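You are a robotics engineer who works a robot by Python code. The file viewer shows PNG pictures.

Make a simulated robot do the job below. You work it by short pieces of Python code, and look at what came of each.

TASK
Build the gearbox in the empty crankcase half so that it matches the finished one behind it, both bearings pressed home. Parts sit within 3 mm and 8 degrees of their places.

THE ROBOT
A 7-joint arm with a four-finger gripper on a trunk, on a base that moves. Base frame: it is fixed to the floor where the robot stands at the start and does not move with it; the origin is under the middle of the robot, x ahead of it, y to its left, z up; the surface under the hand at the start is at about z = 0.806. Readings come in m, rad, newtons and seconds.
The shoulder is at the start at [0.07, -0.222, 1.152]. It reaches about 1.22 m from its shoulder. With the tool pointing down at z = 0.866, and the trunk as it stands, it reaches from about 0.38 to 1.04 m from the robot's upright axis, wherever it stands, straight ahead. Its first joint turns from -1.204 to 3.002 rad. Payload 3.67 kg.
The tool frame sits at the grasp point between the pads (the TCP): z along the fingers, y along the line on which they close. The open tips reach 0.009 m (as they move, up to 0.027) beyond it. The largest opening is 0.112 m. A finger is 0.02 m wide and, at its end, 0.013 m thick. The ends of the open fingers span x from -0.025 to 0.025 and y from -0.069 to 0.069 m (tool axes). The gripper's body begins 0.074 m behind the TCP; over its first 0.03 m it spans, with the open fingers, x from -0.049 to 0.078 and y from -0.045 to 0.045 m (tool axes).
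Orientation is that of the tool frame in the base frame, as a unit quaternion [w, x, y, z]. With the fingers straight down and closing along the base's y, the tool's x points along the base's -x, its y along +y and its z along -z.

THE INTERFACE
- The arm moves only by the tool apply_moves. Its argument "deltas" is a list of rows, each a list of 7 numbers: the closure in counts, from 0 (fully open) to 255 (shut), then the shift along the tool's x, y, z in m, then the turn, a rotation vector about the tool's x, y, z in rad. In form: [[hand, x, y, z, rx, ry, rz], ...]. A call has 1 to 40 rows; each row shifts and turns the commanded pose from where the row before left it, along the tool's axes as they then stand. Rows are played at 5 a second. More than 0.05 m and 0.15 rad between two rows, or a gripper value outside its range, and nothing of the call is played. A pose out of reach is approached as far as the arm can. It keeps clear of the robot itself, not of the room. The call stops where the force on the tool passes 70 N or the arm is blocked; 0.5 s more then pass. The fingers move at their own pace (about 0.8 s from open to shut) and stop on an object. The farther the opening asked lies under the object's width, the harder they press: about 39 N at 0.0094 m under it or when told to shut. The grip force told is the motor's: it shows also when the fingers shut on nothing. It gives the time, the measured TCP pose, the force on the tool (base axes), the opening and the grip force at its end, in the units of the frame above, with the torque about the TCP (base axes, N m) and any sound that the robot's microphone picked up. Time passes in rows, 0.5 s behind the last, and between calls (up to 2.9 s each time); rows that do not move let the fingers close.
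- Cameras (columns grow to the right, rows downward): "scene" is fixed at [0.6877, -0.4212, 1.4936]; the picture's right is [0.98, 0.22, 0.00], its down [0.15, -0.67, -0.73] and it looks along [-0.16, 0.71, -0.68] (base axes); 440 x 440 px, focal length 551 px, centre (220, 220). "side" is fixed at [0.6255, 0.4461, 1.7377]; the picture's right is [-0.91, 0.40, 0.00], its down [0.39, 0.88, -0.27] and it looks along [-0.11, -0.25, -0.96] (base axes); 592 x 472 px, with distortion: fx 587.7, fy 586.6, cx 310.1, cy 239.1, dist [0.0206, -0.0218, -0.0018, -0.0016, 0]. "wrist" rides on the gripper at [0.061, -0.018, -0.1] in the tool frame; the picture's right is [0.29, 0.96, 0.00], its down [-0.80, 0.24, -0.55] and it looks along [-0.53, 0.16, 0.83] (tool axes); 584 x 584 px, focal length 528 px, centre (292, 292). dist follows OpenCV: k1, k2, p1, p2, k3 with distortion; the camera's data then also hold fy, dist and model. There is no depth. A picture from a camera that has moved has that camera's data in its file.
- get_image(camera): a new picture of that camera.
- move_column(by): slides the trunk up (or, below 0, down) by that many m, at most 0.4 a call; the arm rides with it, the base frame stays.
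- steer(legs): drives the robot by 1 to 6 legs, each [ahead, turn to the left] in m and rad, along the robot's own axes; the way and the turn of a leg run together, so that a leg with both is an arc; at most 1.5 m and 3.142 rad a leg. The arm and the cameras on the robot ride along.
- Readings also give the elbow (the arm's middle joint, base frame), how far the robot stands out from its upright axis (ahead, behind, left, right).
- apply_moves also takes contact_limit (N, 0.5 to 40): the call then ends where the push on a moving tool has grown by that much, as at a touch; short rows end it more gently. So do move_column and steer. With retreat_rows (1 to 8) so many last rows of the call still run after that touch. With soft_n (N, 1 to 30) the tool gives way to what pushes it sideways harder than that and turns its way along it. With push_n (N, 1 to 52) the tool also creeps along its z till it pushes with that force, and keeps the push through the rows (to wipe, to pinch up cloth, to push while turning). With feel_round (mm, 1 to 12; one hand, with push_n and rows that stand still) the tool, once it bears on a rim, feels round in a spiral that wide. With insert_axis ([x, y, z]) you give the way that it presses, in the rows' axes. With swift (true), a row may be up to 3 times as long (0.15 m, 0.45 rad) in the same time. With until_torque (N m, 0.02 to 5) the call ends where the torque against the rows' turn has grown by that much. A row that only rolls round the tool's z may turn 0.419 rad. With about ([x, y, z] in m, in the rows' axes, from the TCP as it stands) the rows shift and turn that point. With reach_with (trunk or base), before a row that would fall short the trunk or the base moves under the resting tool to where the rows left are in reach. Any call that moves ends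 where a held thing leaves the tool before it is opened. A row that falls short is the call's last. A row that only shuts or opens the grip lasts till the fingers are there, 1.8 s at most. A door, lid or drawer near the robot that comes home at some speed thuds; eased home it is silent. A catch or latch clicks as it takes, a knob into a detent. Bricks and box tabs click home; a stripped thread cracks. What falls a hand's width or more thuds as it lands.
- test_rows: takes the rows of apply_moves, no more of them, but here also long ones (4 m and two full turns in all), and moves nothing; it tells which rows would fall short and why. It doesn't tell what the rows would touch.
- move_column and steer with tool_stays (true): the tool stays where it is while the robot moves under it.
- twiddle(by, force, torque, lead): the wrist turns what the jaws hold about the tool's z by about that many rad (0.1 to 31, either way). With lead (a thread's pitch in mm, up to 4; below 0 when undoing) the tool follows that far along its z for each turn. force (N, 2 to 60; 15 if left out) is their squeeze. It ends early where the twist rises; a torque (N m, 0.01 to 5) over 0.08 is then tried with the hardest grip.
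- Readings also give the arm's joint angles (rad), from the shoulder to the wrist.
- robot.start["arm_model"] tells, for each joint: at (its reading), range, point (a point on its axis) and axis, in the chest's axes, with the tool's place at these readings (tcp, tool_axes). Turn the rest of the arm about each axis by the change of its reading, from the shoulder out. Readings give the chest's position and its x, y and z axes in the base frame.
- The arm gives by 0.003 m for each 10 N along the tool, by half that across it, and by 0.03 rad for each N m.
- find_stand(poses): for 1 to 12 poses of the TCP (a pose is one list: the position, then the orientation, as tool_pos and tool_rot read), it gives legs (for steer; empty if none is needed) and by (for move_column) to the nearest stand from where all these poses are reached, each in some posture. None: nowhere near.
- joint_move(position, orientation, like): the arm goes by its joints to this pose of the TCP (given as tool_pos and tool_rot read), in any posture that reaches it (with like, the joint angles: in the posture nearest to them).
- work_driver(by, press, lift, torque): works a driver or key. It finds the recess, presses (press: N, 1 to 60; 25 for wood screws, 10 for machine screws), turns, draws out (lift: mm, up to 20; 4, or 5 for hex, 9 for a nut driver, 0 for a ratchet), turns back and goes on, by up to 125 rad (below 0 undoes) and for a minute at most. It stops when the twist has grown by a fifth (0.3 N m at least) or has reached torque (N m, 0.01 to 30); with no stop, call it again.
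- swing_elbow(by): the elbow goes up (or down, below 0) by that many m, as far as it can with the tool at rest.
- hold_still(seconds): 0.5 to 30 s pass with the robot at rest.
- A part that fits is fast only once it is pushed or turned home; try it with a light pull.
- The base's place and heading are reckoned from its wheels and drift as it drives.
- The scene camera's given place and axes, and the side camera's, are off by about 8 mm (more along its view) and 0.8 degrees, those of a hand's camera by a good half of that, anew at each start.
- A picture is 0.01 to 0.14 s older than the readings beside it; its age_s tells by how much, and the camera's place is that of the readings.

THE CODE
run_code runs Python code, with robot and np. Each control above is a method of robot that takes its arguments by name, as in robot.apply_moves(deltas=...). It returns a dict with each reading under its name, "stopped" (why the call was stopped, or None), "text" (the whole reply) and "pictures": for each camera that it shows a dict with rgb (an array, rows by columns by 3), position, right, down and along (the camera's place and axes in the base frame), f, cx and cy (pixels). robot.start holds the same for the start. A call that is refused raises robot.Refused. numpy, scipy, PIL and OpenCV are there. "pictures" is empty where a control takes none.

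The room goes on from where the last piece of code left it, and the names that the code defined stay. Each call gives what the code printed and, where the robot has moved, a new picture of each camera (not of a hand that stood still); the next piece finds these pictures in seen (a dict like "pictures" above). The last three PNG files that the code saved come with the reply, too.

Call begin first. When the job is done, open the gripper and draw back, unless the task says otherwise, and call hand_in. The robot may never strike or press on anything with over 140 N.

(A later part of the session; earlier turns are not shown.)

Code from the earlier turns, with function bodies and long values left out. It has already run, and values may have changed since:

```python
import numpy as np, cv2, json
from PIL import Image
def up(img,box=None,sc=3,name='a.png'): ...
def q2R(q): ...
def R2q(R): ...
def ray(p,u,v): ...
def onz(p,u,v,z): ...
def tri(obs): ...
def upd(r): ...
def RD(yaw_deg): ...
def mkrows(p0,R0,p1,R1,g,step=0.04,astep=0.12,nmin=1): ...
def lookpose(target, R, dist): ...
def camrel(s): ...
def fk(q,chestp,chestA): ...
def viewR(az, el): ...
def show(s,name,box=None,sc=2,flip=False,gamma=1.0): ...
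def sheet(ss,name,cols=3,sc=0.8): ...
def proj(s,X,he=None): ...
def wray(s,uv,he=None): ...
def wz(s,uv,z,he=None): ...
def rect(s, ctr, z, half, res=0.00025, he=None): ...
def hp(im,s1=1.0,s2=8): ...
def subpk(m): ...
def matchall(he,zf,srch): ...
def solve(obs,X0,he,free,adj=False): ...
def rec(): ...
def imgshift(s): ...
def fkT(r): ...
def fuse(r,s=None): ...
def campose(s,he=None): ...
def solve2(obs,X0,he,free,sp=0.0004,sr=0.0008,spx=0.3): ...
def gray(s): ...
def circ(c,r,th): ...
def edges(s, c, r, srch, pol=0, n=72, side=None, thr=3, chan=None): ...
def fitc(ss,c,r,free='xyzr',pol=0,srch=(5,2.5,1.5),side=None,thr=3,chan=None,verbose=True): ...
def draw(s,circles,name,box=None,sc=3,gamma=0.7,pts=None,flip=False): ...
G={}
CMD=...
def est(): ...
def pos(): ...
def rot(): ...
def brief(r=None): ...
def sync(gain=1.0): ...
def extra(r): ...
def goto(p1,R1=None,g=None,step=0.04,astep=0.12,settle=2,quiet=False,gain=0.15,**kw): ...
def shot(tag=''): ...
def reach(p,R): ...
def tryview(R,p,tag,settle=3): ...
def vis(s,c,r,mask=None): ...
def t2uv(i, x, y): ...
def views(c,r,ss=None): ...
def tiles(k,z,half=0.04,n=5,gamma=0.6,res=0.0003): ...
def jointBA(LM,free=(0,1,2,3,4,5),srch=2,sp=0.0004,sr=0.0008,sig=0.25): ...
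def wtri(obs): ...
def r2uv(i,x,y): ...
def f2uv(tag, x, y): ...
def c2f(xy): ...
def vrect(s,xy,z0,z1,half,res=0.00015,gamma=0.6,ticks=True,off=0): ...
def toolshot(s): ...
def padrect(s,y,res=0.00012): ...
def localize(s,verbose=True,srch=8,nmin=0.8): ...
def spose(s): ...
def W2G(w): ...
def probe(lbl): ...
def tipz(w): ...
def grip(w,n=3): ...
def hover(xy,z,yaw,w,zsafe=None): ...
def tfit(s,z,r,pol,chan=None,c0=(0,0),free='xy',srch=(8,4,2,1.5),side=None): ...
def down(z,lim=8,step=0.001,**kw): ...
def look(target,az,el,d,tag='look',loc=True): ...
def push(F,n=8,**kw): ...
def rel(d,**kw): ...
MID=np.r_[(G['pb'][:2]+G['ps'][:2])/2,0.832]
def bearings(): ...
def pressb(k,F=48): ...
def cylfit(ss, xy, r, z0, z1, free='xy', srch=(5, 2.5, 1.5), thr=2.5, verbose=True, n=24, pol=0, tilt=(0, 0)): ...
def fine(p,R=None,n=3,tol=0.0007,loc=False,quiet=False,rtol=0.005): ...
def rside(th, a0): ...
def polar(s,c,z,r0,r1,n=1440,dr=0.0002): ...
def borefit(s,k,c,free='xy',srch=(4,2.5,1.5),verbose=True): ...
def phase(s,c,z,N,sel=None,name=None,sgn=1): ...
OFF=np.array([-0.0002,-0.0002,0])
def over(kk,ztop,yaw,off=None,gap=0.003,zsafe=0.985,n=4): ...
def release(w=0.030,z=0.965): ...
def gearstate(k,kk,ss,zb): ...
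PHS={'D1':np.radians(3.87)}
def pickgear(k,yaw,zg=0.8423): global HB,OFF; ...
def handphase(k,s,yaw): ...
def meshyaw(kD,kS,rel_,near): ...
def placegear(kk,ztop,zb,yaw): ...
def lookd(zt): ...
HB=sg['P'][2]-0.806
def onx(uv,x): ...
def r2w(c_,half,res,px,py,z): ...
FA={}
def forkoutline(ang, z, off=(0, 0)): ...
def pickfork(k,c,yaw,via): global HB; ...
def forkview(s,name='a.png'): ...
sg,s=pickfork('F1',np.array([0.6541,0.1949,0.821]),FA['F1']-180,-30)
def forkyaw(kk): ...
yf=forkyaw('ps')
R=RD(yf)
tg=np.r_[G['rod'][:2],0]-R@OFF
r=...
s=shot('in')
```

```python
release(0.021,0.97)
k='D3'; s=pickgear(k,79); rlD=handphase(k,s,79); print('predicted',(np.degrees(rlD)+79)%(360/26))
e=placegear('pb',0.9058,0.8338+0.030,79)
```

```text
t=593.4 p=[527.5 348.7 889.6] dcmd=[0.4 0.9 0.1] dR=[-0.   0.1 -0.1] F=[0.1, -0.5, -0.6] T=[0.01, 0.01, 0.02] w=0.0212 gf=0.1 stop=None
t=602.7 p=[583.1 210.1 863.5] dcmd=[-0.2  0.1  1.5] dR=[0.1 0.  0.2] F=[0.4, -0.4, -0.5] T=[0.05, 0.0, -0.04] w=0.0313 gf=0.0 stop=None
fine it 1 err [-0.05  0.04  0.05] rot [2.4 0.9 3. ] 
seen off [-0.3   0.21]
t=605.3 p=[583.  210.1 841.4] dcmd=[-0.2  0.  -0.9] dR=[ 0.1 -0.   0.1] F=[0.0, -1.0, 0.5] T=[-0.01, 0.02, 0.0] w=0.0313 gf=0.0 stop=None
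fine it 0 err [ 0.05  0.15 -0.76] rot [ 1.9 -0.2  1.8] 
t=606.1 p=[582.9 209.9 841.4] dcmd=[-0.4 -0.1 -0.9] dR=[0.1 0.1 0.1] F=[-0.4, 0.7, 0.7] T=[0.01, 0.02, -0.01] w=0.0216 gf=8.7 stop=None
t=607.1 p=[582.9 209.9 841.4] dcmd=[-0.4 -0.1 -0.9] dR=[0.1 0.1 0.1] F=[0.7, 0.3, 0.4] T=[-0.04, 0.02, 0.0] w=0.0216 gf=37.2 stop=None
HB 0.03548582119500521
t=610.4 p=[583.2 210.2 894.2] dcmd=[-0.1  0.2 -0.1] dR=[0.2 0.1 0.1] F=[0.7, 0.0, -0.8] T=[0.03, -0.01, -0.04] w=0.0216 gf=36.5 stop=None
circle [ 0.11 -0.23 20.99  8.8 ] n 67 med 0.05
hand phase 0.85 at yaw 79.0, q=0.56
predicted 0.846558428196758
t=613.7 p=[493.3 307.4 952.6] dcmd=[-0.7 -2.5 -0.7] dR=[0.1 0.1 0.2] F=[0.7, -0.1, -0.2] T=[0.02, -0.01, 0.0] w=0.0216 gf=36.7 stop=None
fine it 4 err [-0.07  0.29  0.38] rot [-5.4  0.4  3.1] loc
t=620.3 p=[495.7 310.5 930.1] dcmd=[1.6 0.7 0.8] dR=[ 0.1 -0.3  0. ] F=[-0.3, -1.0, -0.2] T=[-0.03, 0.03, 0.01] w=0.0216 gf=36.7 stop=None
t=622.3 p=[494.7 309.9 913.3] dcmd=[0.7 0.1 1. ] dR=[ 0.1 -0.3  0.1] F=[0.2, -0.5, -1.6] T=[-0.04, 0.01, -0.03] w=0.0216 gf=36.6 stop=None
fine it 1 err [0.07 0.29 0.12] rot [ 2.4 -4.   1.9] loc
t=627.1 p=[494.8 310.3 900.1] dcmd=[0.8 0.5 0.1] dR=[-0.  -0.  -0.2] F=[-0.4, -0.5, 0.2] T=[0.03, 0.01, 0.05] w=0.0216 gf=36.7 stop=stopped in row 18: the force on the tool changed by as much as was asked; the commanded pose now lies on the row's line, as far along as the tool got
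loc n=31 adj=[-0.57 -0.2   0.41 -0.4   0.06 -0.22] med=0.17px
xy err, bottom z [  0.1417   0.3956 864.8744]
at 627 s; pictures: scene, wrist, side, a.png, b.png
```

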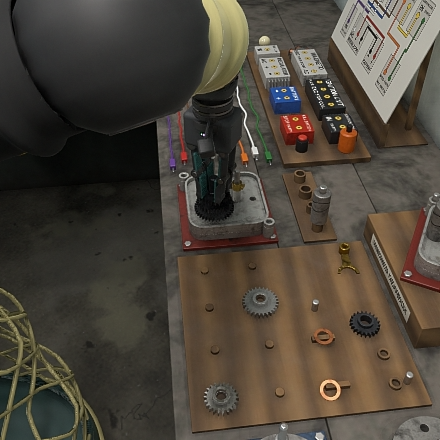

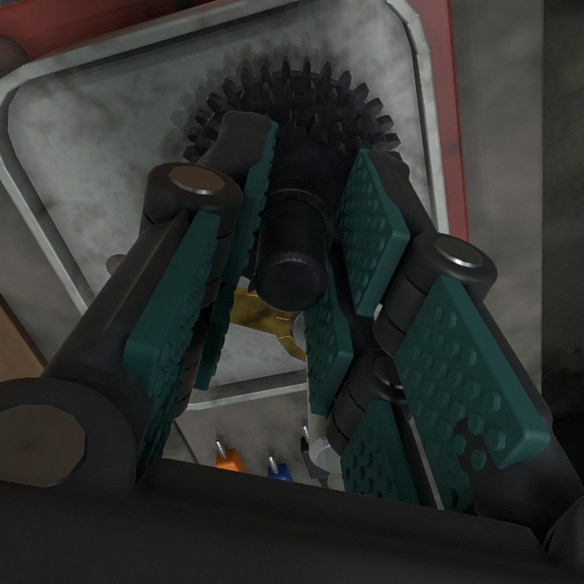

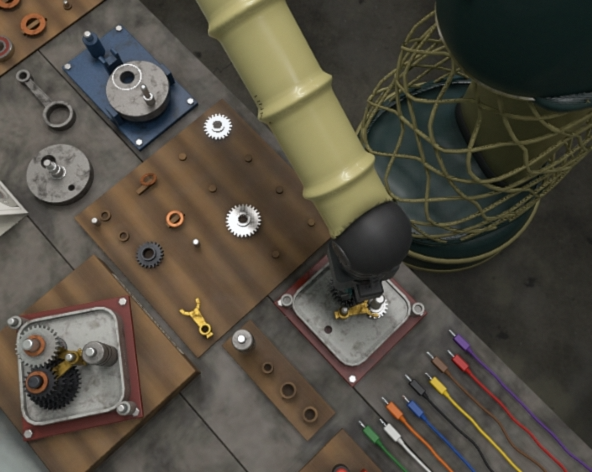

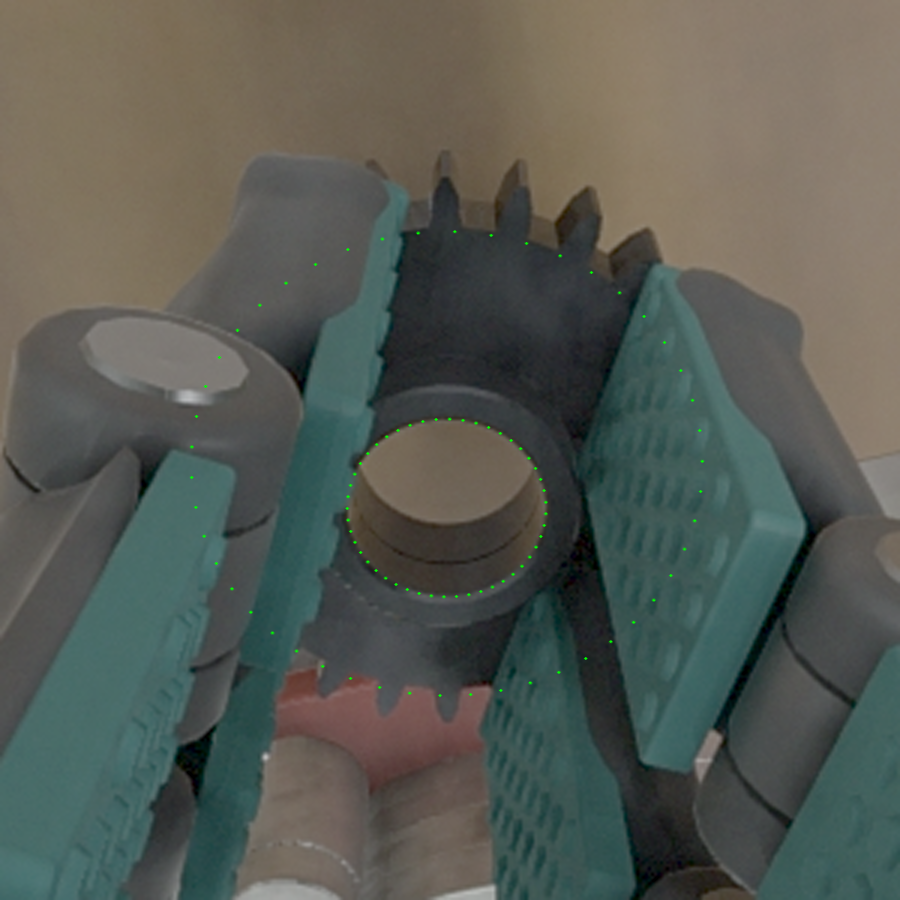

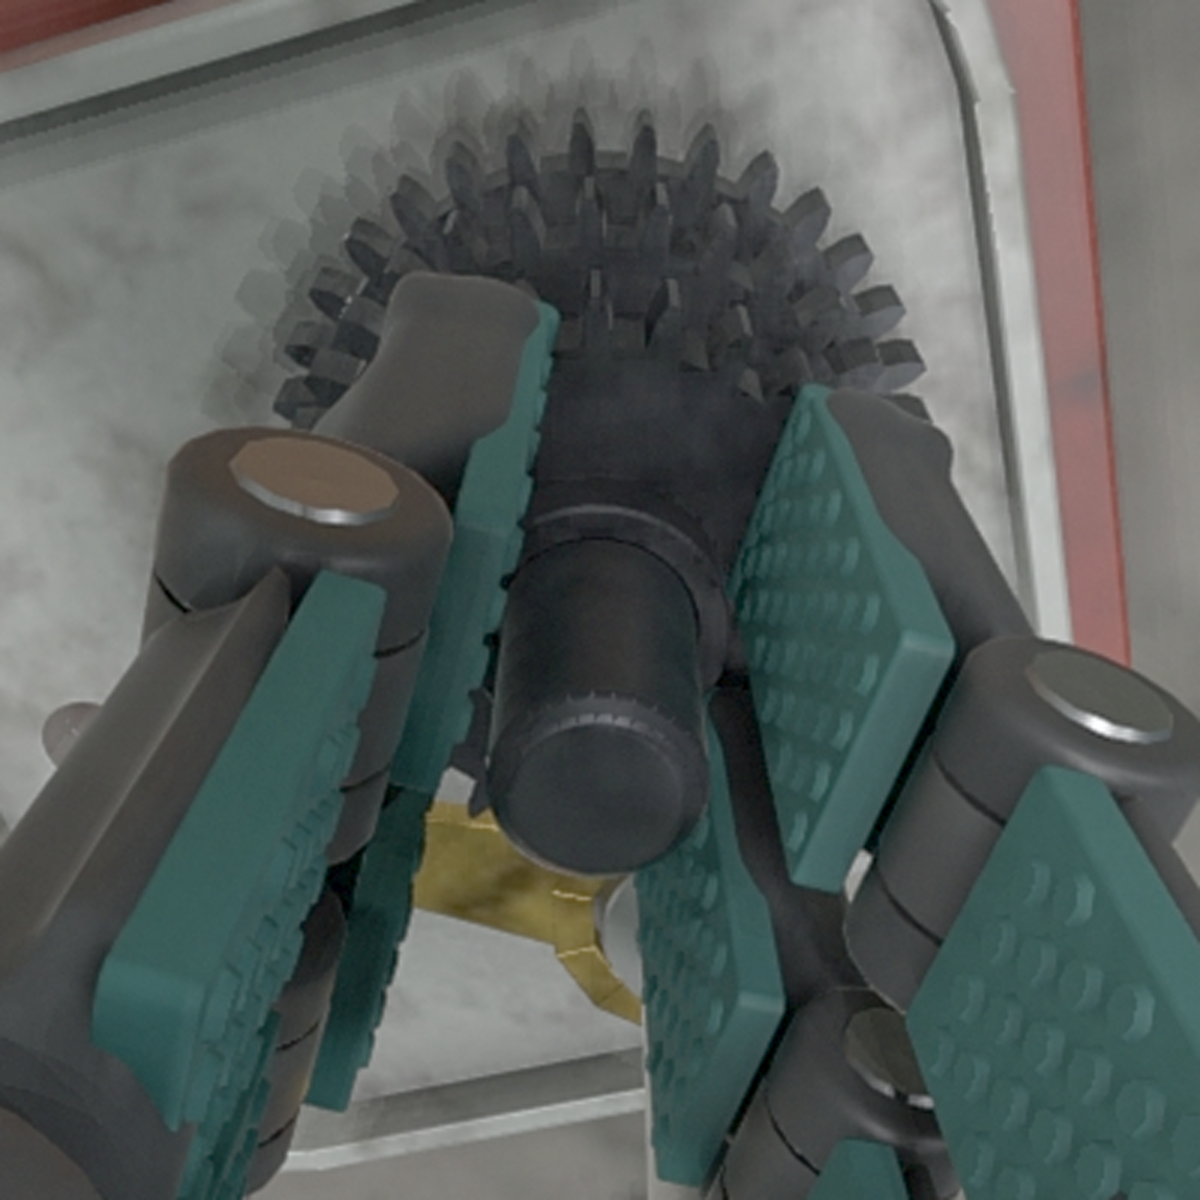

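```python
release(); grip(0.112,1)
def lookd(zt):
    return look([*MID[:2],zt],50,15,0.22),look([*MID[:2],zt],110,50,0.26)
a,b=lookd(0.872)
v=gearstate('D3','pb',[a],0.8638); 
PHS['D3']=phase(a,G['pb'],0.8728,26)[0]
draw(a,[[*G['pb'][:2],0.8638+0.009,0.0235],[*G['pb'][:2],0.8638+0.0145,0.0117],[*G['rod'][:2],0.872,0.009]],'c.png',(142,142,442,442),4,0.6,flip=True)
k='S3'; s=pickgear(k,20)
rl=handphase(k,s,20); yw=meshyaw('D3','S3',rl,135); print('yaw',yw)
Image.fromarray(np.vstack(v+[np.array(Image.open('b.png'))])).save('b.png')
```

```text
t=628.2 p=[494.9 310.3 900.1] dcmd=[ 0.9  0.5 -0. ] dR=[-0.  -0.  -0.2] F=[-0.6, 0.8, -0.2] T=[0.0, -0.01, -0.01] w=0.0300 gf=0.1 stop=None
t=632.4 p=[495.8 310.1 965. ] dcmd=[ 1.1 -0.   0. ] dR=[ 0.  -0.  -0.1] F=[-0.3, -1.3, -0.4] T=[-0.01, 0.02, -0.01] w=0.1116 gf=0.0 stop=None
loc n=75 adj=[ 0.15  0.26 -0.2   0.07 -0.01 -0.35] med=0.11px
loc n=48 adj=[-0.46  0.19  0.24 -0.02 -0.04  1.65] med=0.09px
D3 phase -0.74 of 13.85 q=0.58
t=642.7 p=[587.8 -35.4 861.1] dcmd=[-0.6  1.4 -0.9] dR=[ 0.2  0.1 -0.1] F=[0.6, -0.4, -0.3] T=[0.02, 0.04, -0.02] w=0.0309 gf=0.0 stop=None
fine it 2 err [ 1.29 -0.38  0.7 ] rot [-4.6 -0.4 -1.7] 
seen off [1.35 0.17]
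t=645.9 p=[590.  -38.  843.1] dcmd=[ 1.6 -1.1  0.8] dR=[-0.3 -0.  -0. ] F=[0.0, -0.5, 0.2] T=[0.03, -0.03, 0.02] w=0.0309 gf=0.0 stop=None
fine it 1 err [-1.14 -0.3  -0.8 ] rot [-4.3 -0.4 -1.2] 
t=647.4 p=[588.1 -37.3 841. ] dcmd=[-0.3 -0.4 -1.3] dR=[ 0.1  0.  -0.1] F=[-0.4, 0.2, 0.4] T=[0.04, 0.01, -0.03] w=0.0217 gf=9.8 stop=None
t=648.4 p=[588.1 -37.5 840.8] dcmd=[-0.3 -0.7 -1.5] dR=[ 0.1  0.1 -0.1] F=[0.1, 0.6, 0.0] T=[-0.04, 0.01, -0.02] w=0.0215 gf=37.0 stop=None
HB 0.03497199696957354
t=651.3 p=[587.  -36.2 893.3] dcmd=[-1.4  0.7 -1. ] dR=[ 0.2  0.1 -0.1] F=[-0.3, 0.6, -0.2] T=[-0.01, 0.01, 0.0] w=0.0215 gf=37.4 stop=None
circle [-0.07 -0.51 20.47  8.01] n 59 med 0.09
hand phase -1.84 at yaw 20.0, q=0.29
yaw 140.17503731044613
at 651 s; pictures: scene, wrist, side, c.png, a.png, b.png
```

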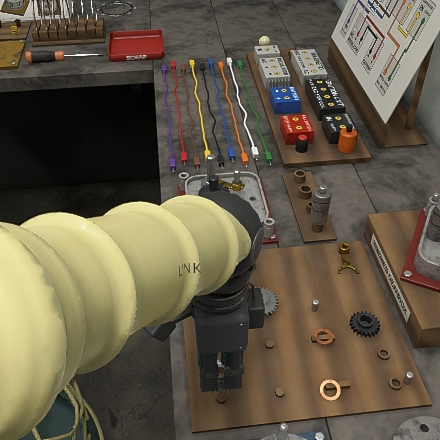

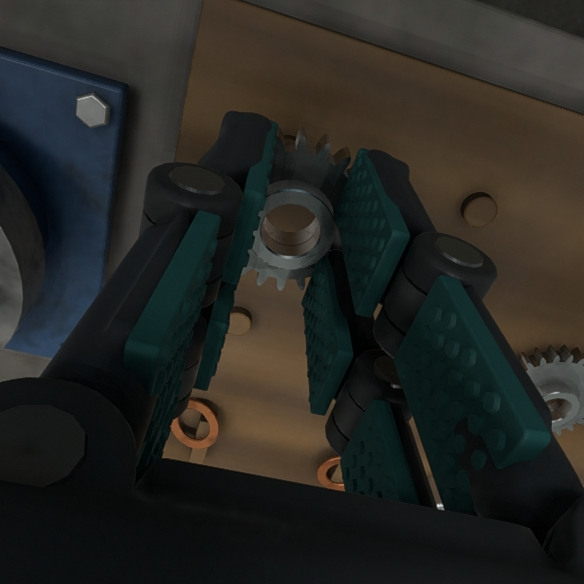

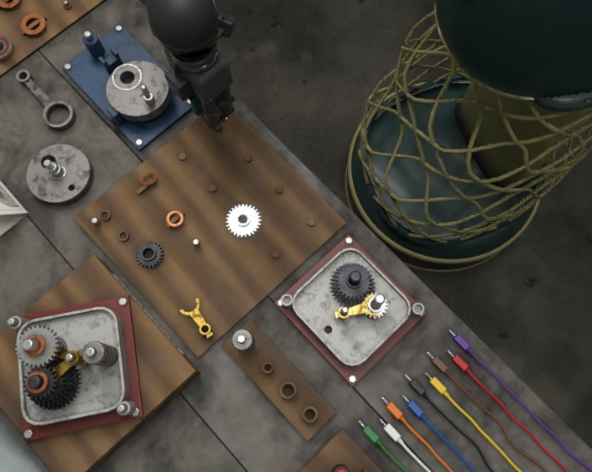

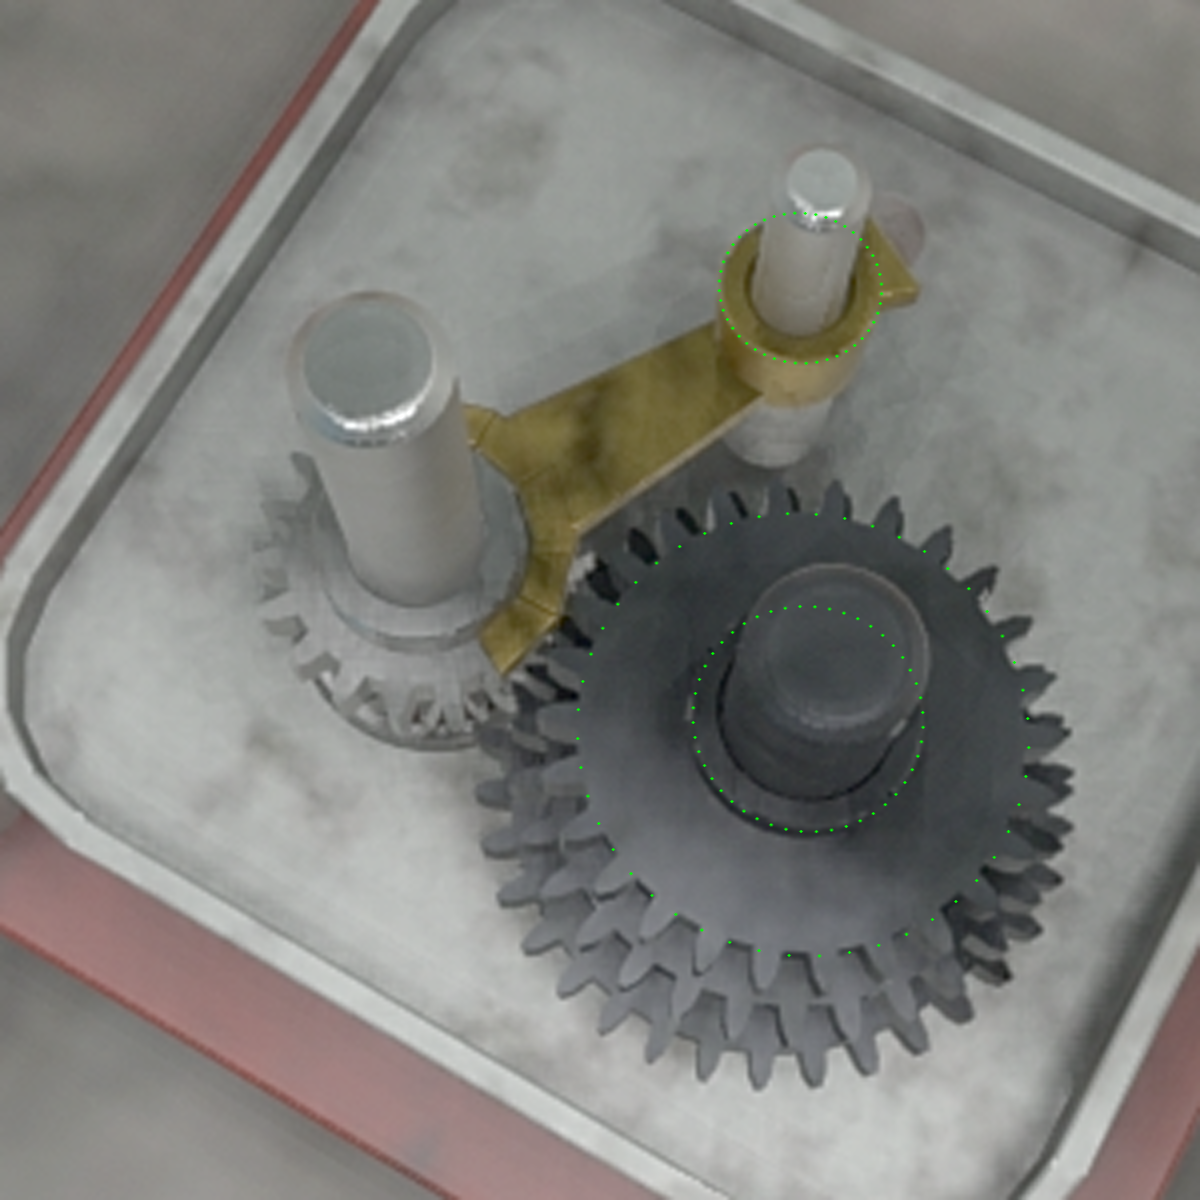

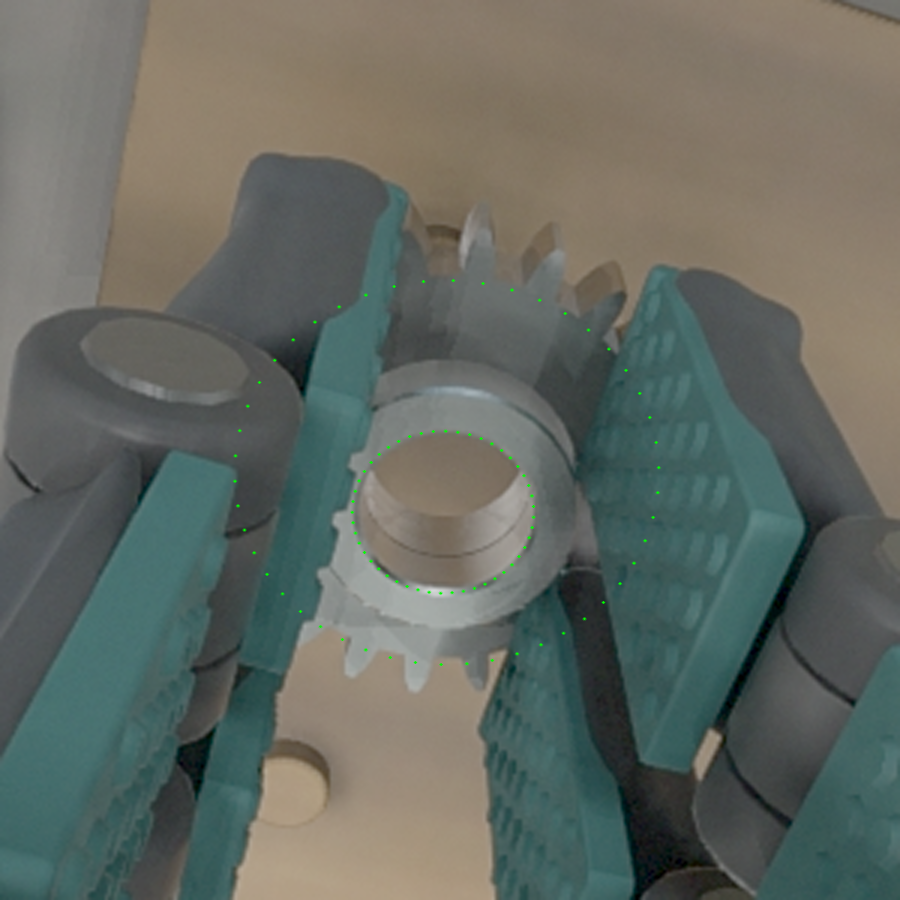

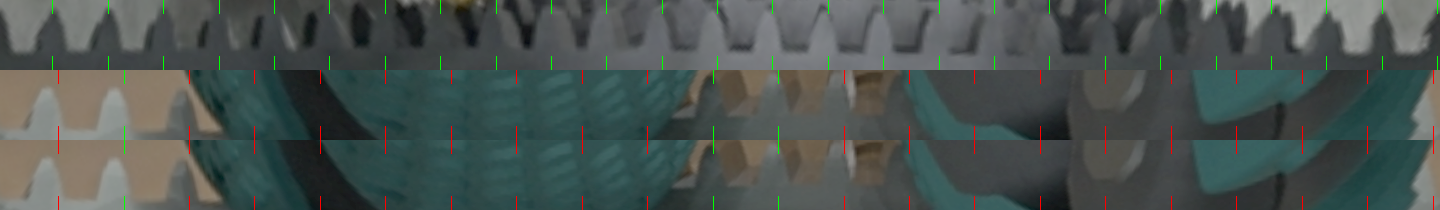

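```python
PHS['D3']=np.radians(-1.3); rl-=np.radians(2.2); yw=meshyaw('D3','S3',rl,138); print(yw)
e=placegear('ps',0.9156,0.8638,yw)
```

```text
143.03978417859682
t=657.2 p=[477.3 353.6 961.8] dcmd=[-0.6 -1.  -0.8] dR=[-0.1  0.1  0.1] F=[-0.1, 0.1, -2.0] T=[0.01, -0.01, 0.0] w=0.0215 gf=36.7 stop=None
fine it 2 err [-0.03  0.39 -0.19] rot [-2.2  2.7  0.4] loc
t=662.4 p=[477.8 355.5 939.2] dcmd=[-0.   0.8  0.6] dR=[-0.1  0.1  0.1] F=[-0.1, 0.3, -1.2] T=[-0.01, -0.01, 0.0] w=0.0215 gf=36.9 stop=None
t=665.2 p=[477.3 356.1 913. ] dcmd=[-0.5  1.4  1.2] dR=[-0.1  0.1  0.1] F=[0.8, -0.7, -0.4] T=[-0.05, 0.03, -0.02] w=0.0215 gf=36.4 stop=None
fine it 1 err [-0.26  0.64  0.13] rot [ 3.3 -2.1  0.3] loc
t=670.2 p=[478.  355.2 899.2] dcmd=[0.2 0.5 0.4] dR=[ 0.2 -0.1 -0. ] F=[-0.4, 0.5, 1.2] T=[-0.03, 0.04, 0.03] w=0.0215 gf=37.1 stop=stopped in row 17: the force on the tool changed by as much as was asked; the commanded pose now lies on the row's line, as far along as the tool got
loc n=16 adj=[-0.06  0.07  0.13  0.04 -0.04  0.35] med=0.20px
xy err, bottom z [ -0.1437   0.4713 864.2976]
at 670 s; pictures: scene, wrist, side, b.png
```

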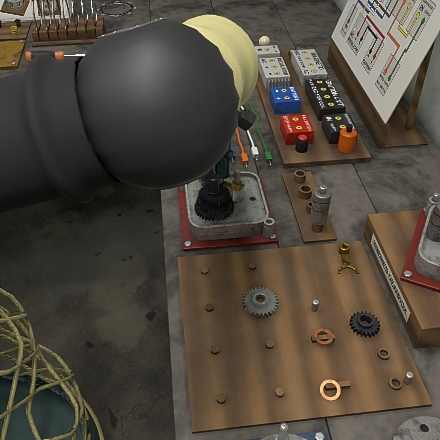

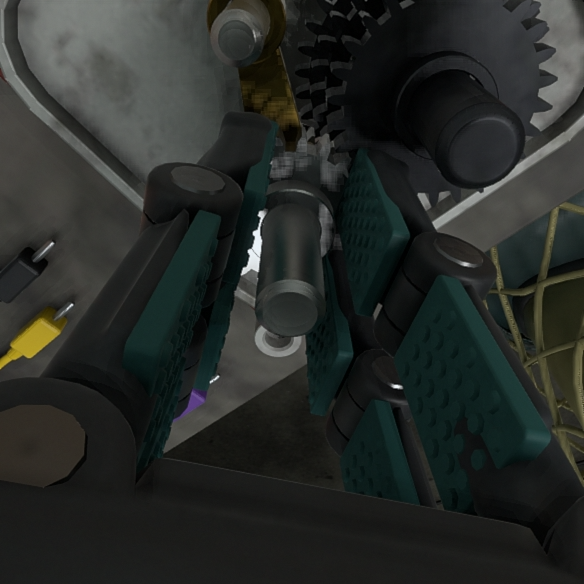

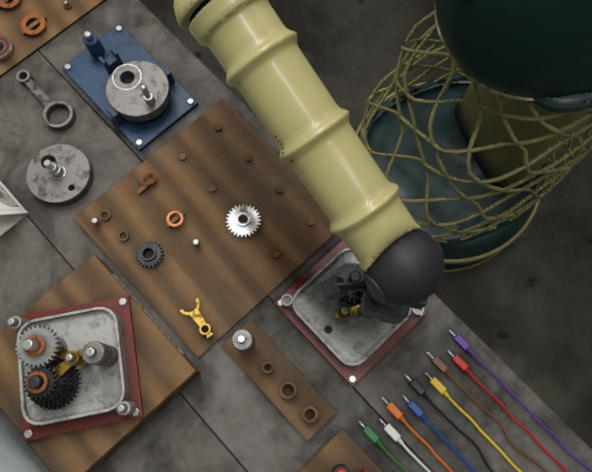

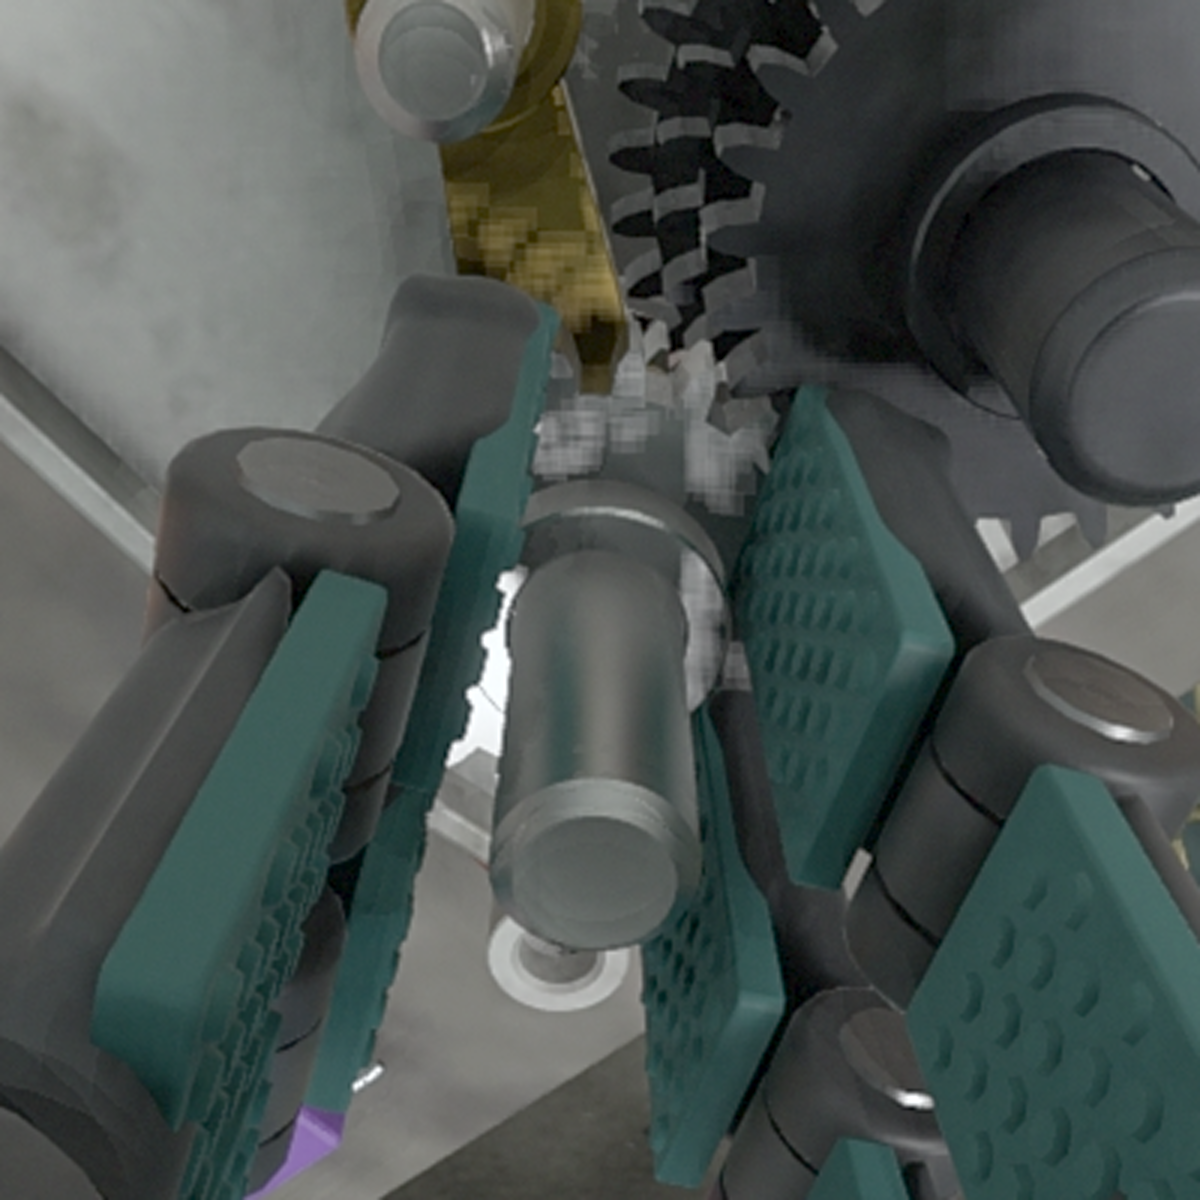

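```python
release()
sg,s=pickfork('F2',np.array([0.7295,0.2802,0.821]),FA['F2']+180,120)
Image.fromarray(np.hstack([forkview(sg),forkview(s)])).save('a.png')
```

```text
t=671.1 p=[478.1 355.2 899.1] dcmd=[0.3 0.5 0.3] dR=[ 0.2 -0.1 -0. ] F=[0.6, 1.1, 0.2] T=[0.0, 0.0, 0.01] w=0.0296 gf=0.0 stop=None
t=678.5 p=[729.1 281.5 863.4] dcmd=[-0.4  1.3  1.4] dR=[ 0. -0.  0.] F=[0.3, 0.3, 0.5] T=[-0.02, 0.01, 0.0] w=0.0276 gf=0.1 stop=None
fine it 1 err [ 0.28 -0.48 -0.9 ] rot [-1.  -1.7  1.7] 
seen off [0.08 0.66]
t=681.6 p=[729.2 279.7 839.7] dcmd=[-0.3 -0.5  0.5] dR=[ 0.  -0.   0.1] F=[-0.4, 0.3, -0.3] T=[-0.02, 0.02, 0.03] w=0.0276 gf=0.2 stop=None
fine it 0 err [-0.28 -0.62  0.52] rot [ 0.2 -0.7  0.7] 
t=682.4 p=[730.  279.6 839.8] dcmd=[ 0.5 -0.6  0.6] dR=[ 0.  -0.1 -0. ] F=[0.9, -1.4, 0.1] T=[0.01, 0.01, 0.02] w=0.0148 gf=2.8 stop=None
t=683.4 p=[728.6 279.3 839.6] dcmd=[-0.9 -0.9  0.4] dR=[0.  0.  0.1] F=[1.0, 0.6, -0.3] T=[0.04, 0.0, -0.03] w=0.0143 gf=33.6 stop=None
HB 0.0337209028541815
t=686.3 p=[730.4 278.7 893.1] dcmd=[ 0.9 -1.5  1.9] dR=[ 0.1 -0.  -0.1] F=[-0.7, 0.3, -0.9] T=[0.02, -0.01, -0.04] w=0.0143 gf=33.2 stop=None
at 686 s; pictures: scene, wrist, side, a.png
```

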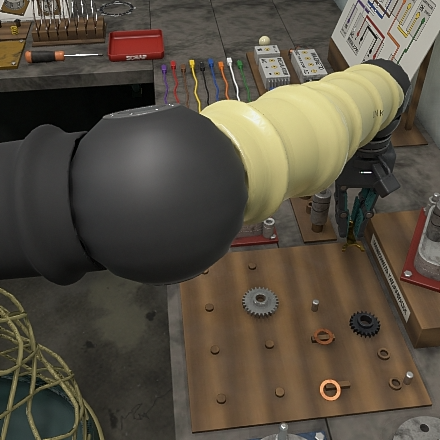

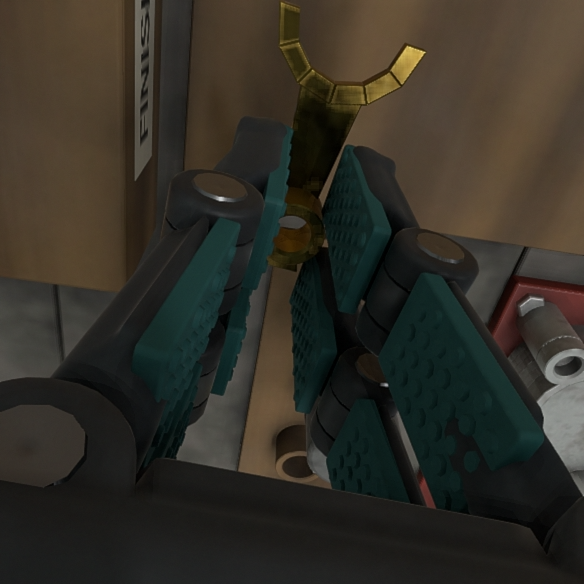

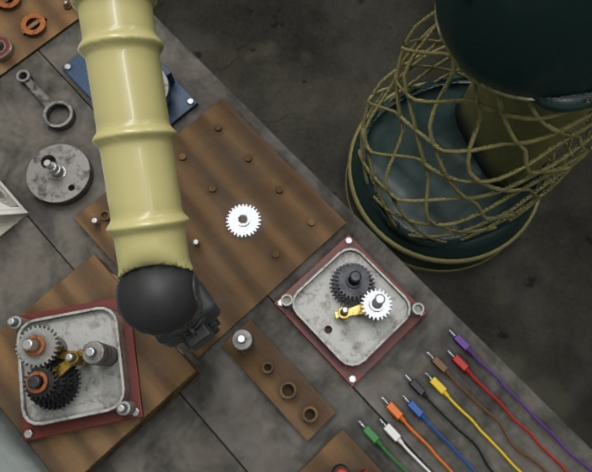

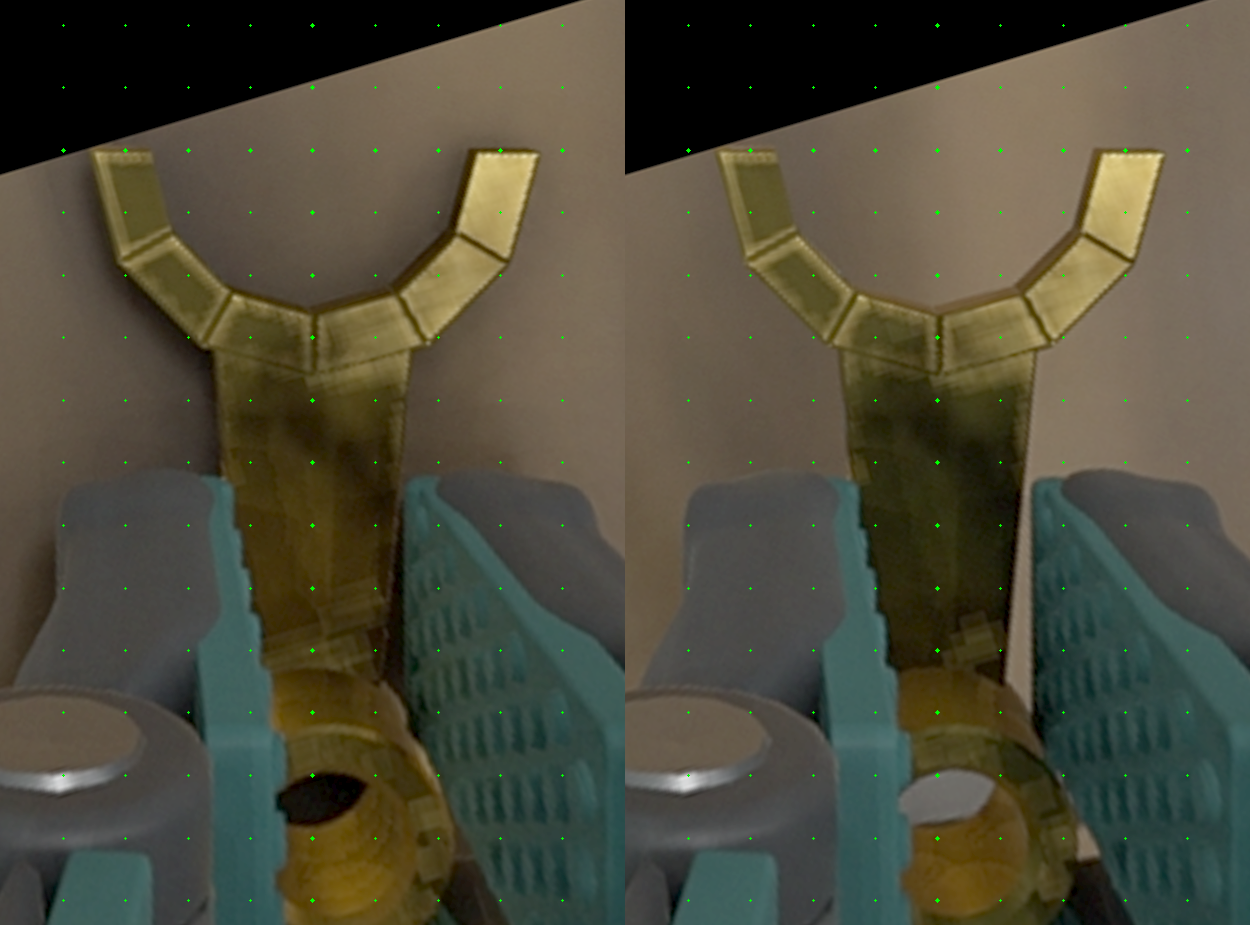

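```python
yf=(forkyaw('pb')+0.45)%360; print(yf)
R=RD(yf); tg=np.r_[G['rod'][:2],0]-R@OFF
hover(tg,0.9156+0.012+HB,yf,None,zsafe=0.985)
s=fine([tg[0],tg[1],0.9156+0.006+HB],R,loc=True,tol=0.0008,n=2)
r=down(0.8976+0.005+HB,4,0.002)
s=fine([tg[0],tg[1],0.8976+0.003+HB],R,loc=True,tol=0.0004,n=4); localize(s)
draw(s,[[*G['rod'][:2],0.8965,0.005],[*G['pb'][:2],0.9045,0.0083]],'b.png',(192,0,492,300),3,0.6)
r=down(0.8976-0.012+HB,5,0.001)
if not r['stopped']:
    s=fine([tg[0],tg[1],0.883+HB],R,loc=True,tol=0.0006,n=2)
    r=down(0.869+HB,5,0.0008)
s=shot('in'); localize(s); print(spose(s)[0]*1e3-[*tg[:2]*1e3,HB*1e3])
show(s,'a.png',(192,0,492,300),4,False,0.6)
```

```text
49.14684289912623
t=690.6 p=[526.2 347.6 959.7] dcmd=[-0.8  0.  -1.6] dR=[-0.   0.1  0.1] F=[0.5, -0.2, 0.5] T=[-0.04, -0.02, 0.04] w=0.0143 gf=32.7 stop=None
fine it 1 err [-0.46 -0.26  0.28] rot [-0.2  0.5  3.7] loc
t=693.8 p=[528.4 347.8 937. ] dcmd=[1.4 0.2 0.7] dR=[0.  0.1 0.2] F=[0.4, 0.7, -0.1] T=[0.01, -0.01, 0.0] w=0.0143 gf=32.2 stop=None
fine it 1 err [ 0.22 -0.1   0.02] rot [-0.6  0.5  2.8] loc
loc n=29 adj=[-0.88  0.06  0.62 -0.03  0.08  0.93] med=0.14px
t=698.5 p=[527.3 347.6 918.8] dcmd=[ 0.3  0.  -0.5] dR=[-0.1  0.1  0.1] F=[0.0, 0.9, -0.9] T=[0.01, 0.03, 0.0] w=0.0143 gf=32.6 stop=None
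fine it 2 err [-0.62 -0.07  0.08] rot [0.1 1.7 1.7] loc
t=704.1 p=[528.  346.7 904.4] dcmd=[ 1.  -0.9  0.4] dR=[-0.  -0.2 -0.3] F=[-0.3, -0.9, 1.3] T=[-0.01, 0.06, 0.0] w=0.0143 gf=32.3 stop=stopped in row 18: the force on the tool changed by as much as was asked; the commanded pose now lies on the row's line, as far along as the tool got
loc n=24 adj=[-0.79  0.74  0.3   0.02  0.02  0.89] med=0.27px
[  0.1491  -0.111  871.057 ]
at 704 s; pictures: scene, wrist, side, b.png, a.png
```

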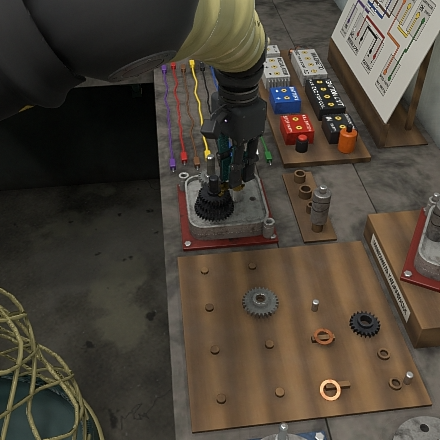

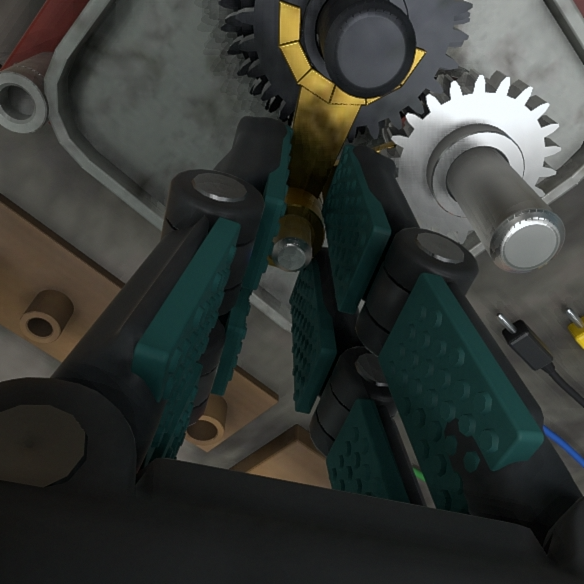

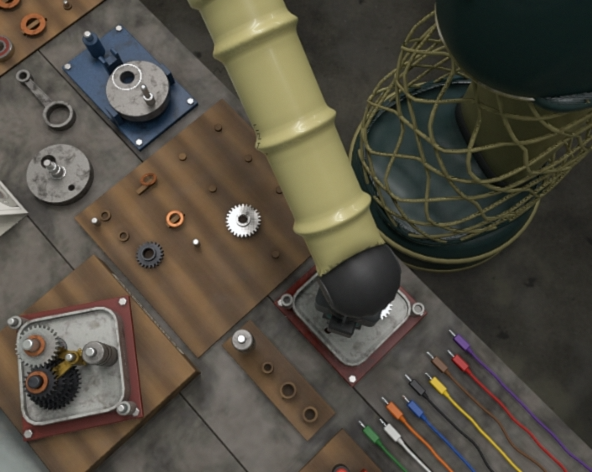

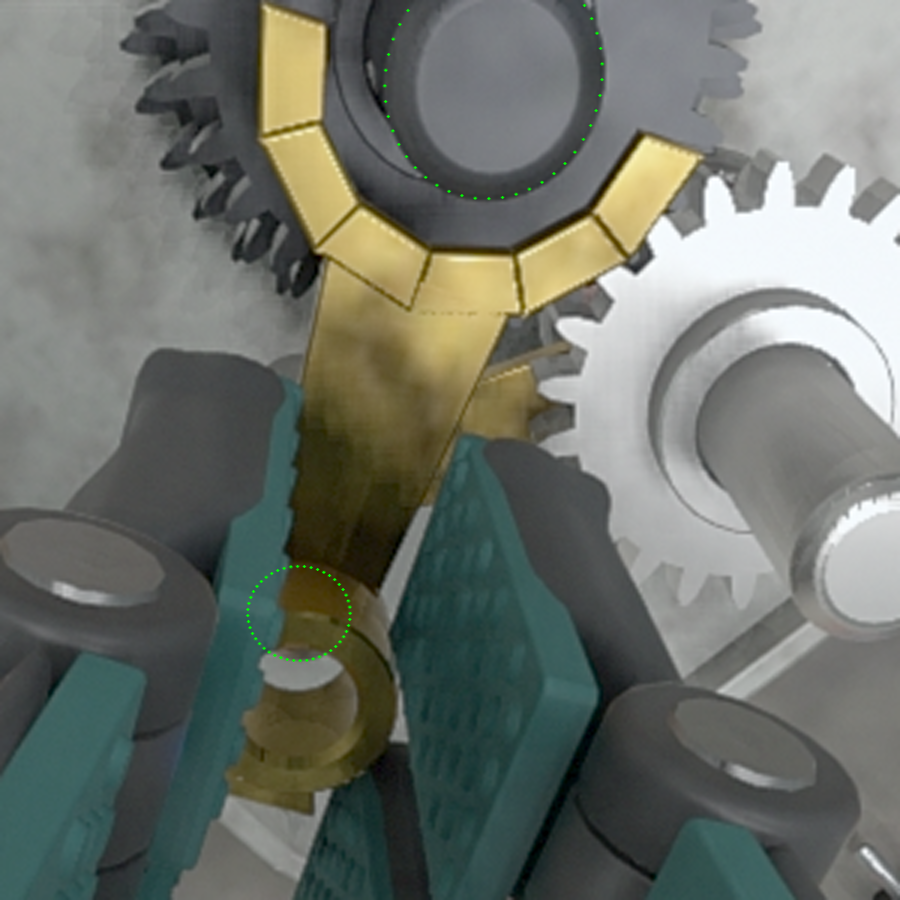

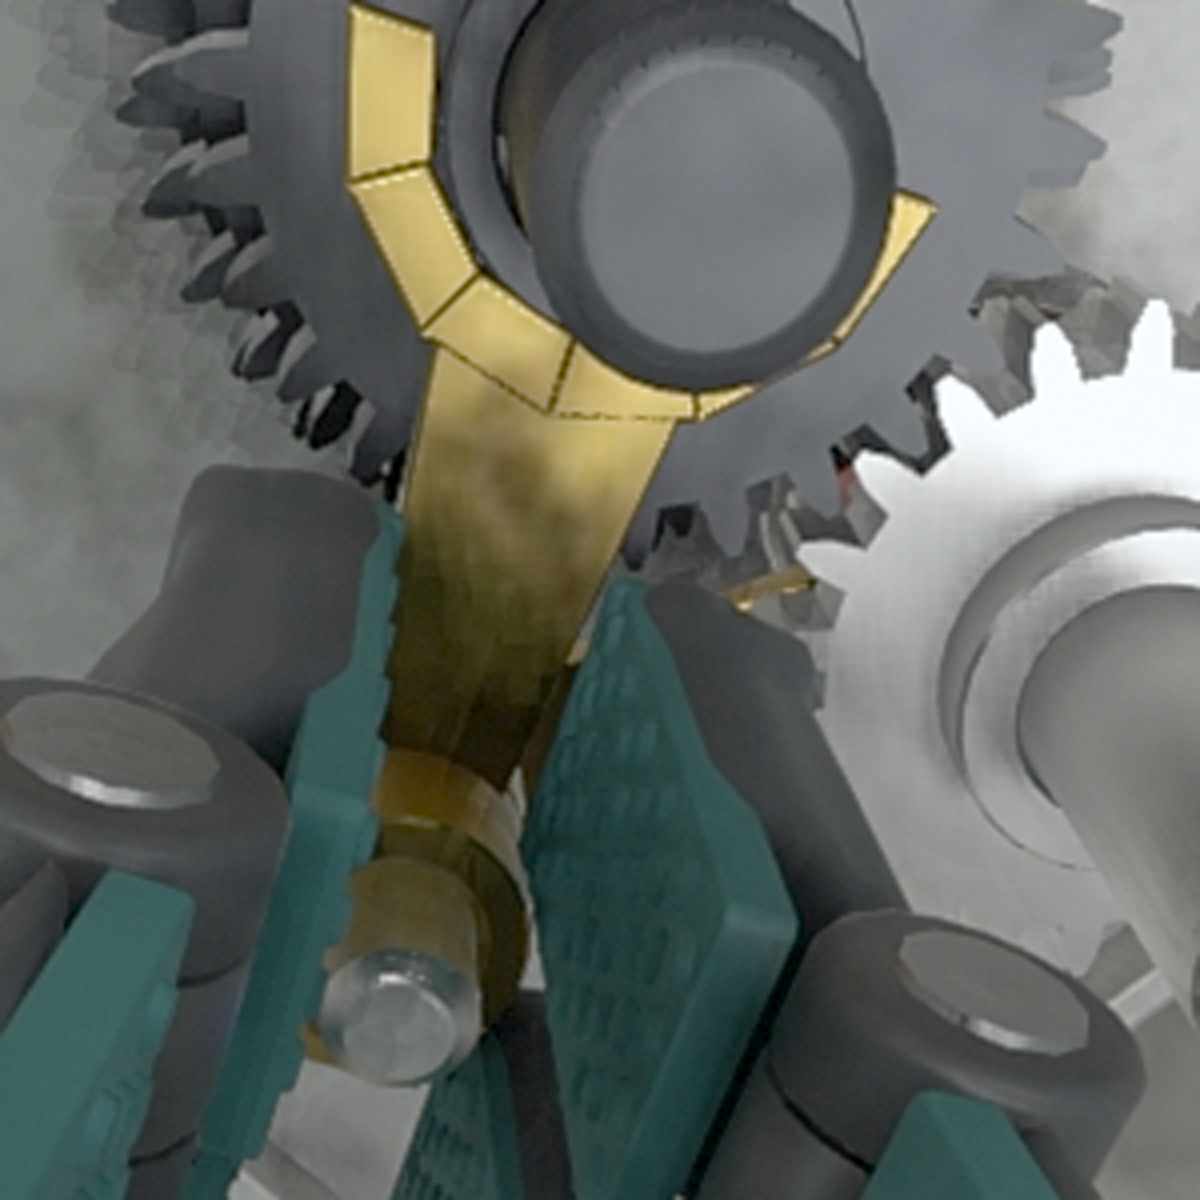

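```python
release(0.021,0.97)
k='D4'; s=pickgear(k,100); rlD=handphase(k,s,100); print('predicted',(np.degrees(rlD)+79)%(360/21))
e=placegear('pb',0.9058,0.8338+0.045,79)
```

```text
t=705.0 p=[527.1 347.  904.1] dcmd=[ 0.1 -0.5  0.1] dR=[ 0.  -0.1 -0.3] F=[0.9, -0.1, 0.3] T=[-0.01, 0.04, -0.02] w=0.0212 gf=0.0 stop=None
t=713.0 p=[771.2 130.4 863.8] dcmd=[ 0.6 -1.   1.8] dR=[-0.  -0.1 -0.2] F=[0.3, 0.4, -0.1] T=[0.04, -0.01, 0.01] w=0.0311 gf=0.1 stop=None
fine it 2 err [0.71 0.25 0.66] rot [-0.5 -0.9 -2.7] 
seen off [ 0.57 -0.44]
t=716.3 p=[770.5 131.4 842.9] dcmd=[-0.2  0.   0.6] dR=[ 0.  -0.  -0.2] F=[-0.3, -0.1, 0.3] T=[-0.01, -0.01, 0.01] w=0.0311 gf=0.1 stop=None
fine it 0 err [-0.23  0.09  0.59] rot [ 0.3 -0.3 -3. ] 
t=717.1 p=[770.2 131.5 842. ] dcmd=[-0.5  0.1 -0.3] dR=[-0.  -0.   0.4] F=[0.6, 0.0, 1.4] T=[0.01, 0.0, -0.01] w=0.0219 gf=8.0 stop=None
t=718.1 p=[770.2 131.5 842. ] dcmd=[-0.4  0.1 -0.3] dR=[ 0.  -0.   0.4] F=[-0.5, 0.1, 0.0] T=[-0.03, 0.0, 0.0] w=0.0219 gf=36.6 stop=None
HB 0.03592775126100267
t=721.0 p=[770.2 131.9 893.4] dcmd=[-0.5  0.5 -0.9] dR=[-0.1  0.   0.4] F=[0.2, 1.2, -0.3] T=[-0.02, -0.01, 0.01] w=0.0219 gf=36.6 stop=None
circle [ 0.29 -0.24 21.43  8.82] n 61 med 0.069
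hand phase 7.40 at yaw 100.0, q=0.45
predicted 3.547318738820511
t=725.7 p=[491.9 309.3 952.7] dcmd=[-2.1 -0.5 -1. ] dR=[0.1 0.  0. ] F=[-0.3, -0.6, -0.5] T=[-0.03, 0.0, 0.0] w=0.0219 gf=36.6 stop=None
fine it 4 err [-0.21 -0.02 -0.54] rot [ 2.  -0.6  1.6] loc
t=732.3 p=[493.3 309.8 929.6] dcmd=[-0.7 -0.  -0.1] dR=[0.1 0.  0.1] F=[0.8, 0.6, -0.7] T=[0.0, 0.01, 0.01] w=0.0219 gf=36.3 stop=None
fine it 0 err [ 0.08 -0.34  0.67] rot [2.2 0.3 1.4] loc
t=736.7 p=[494.3 308.1 914.6] dcmd=[ 0.3 -1.7  2.9] dR=[ 0. -0. -0.] F=[0.7, -0.6, 3.5] T=[-0.01, 0.04, -0.01] w=0.0219 gf=36.5 stop=None
loc n=30 adj=[-0.23  1.25  1.17 -0.14  0.13 -0.17] med=0.24px
xy err, bottom z [  0.0652  -0.0805 879.8902]
at 737 s; pictures: scene, wrist, side, a.png, b.png
```

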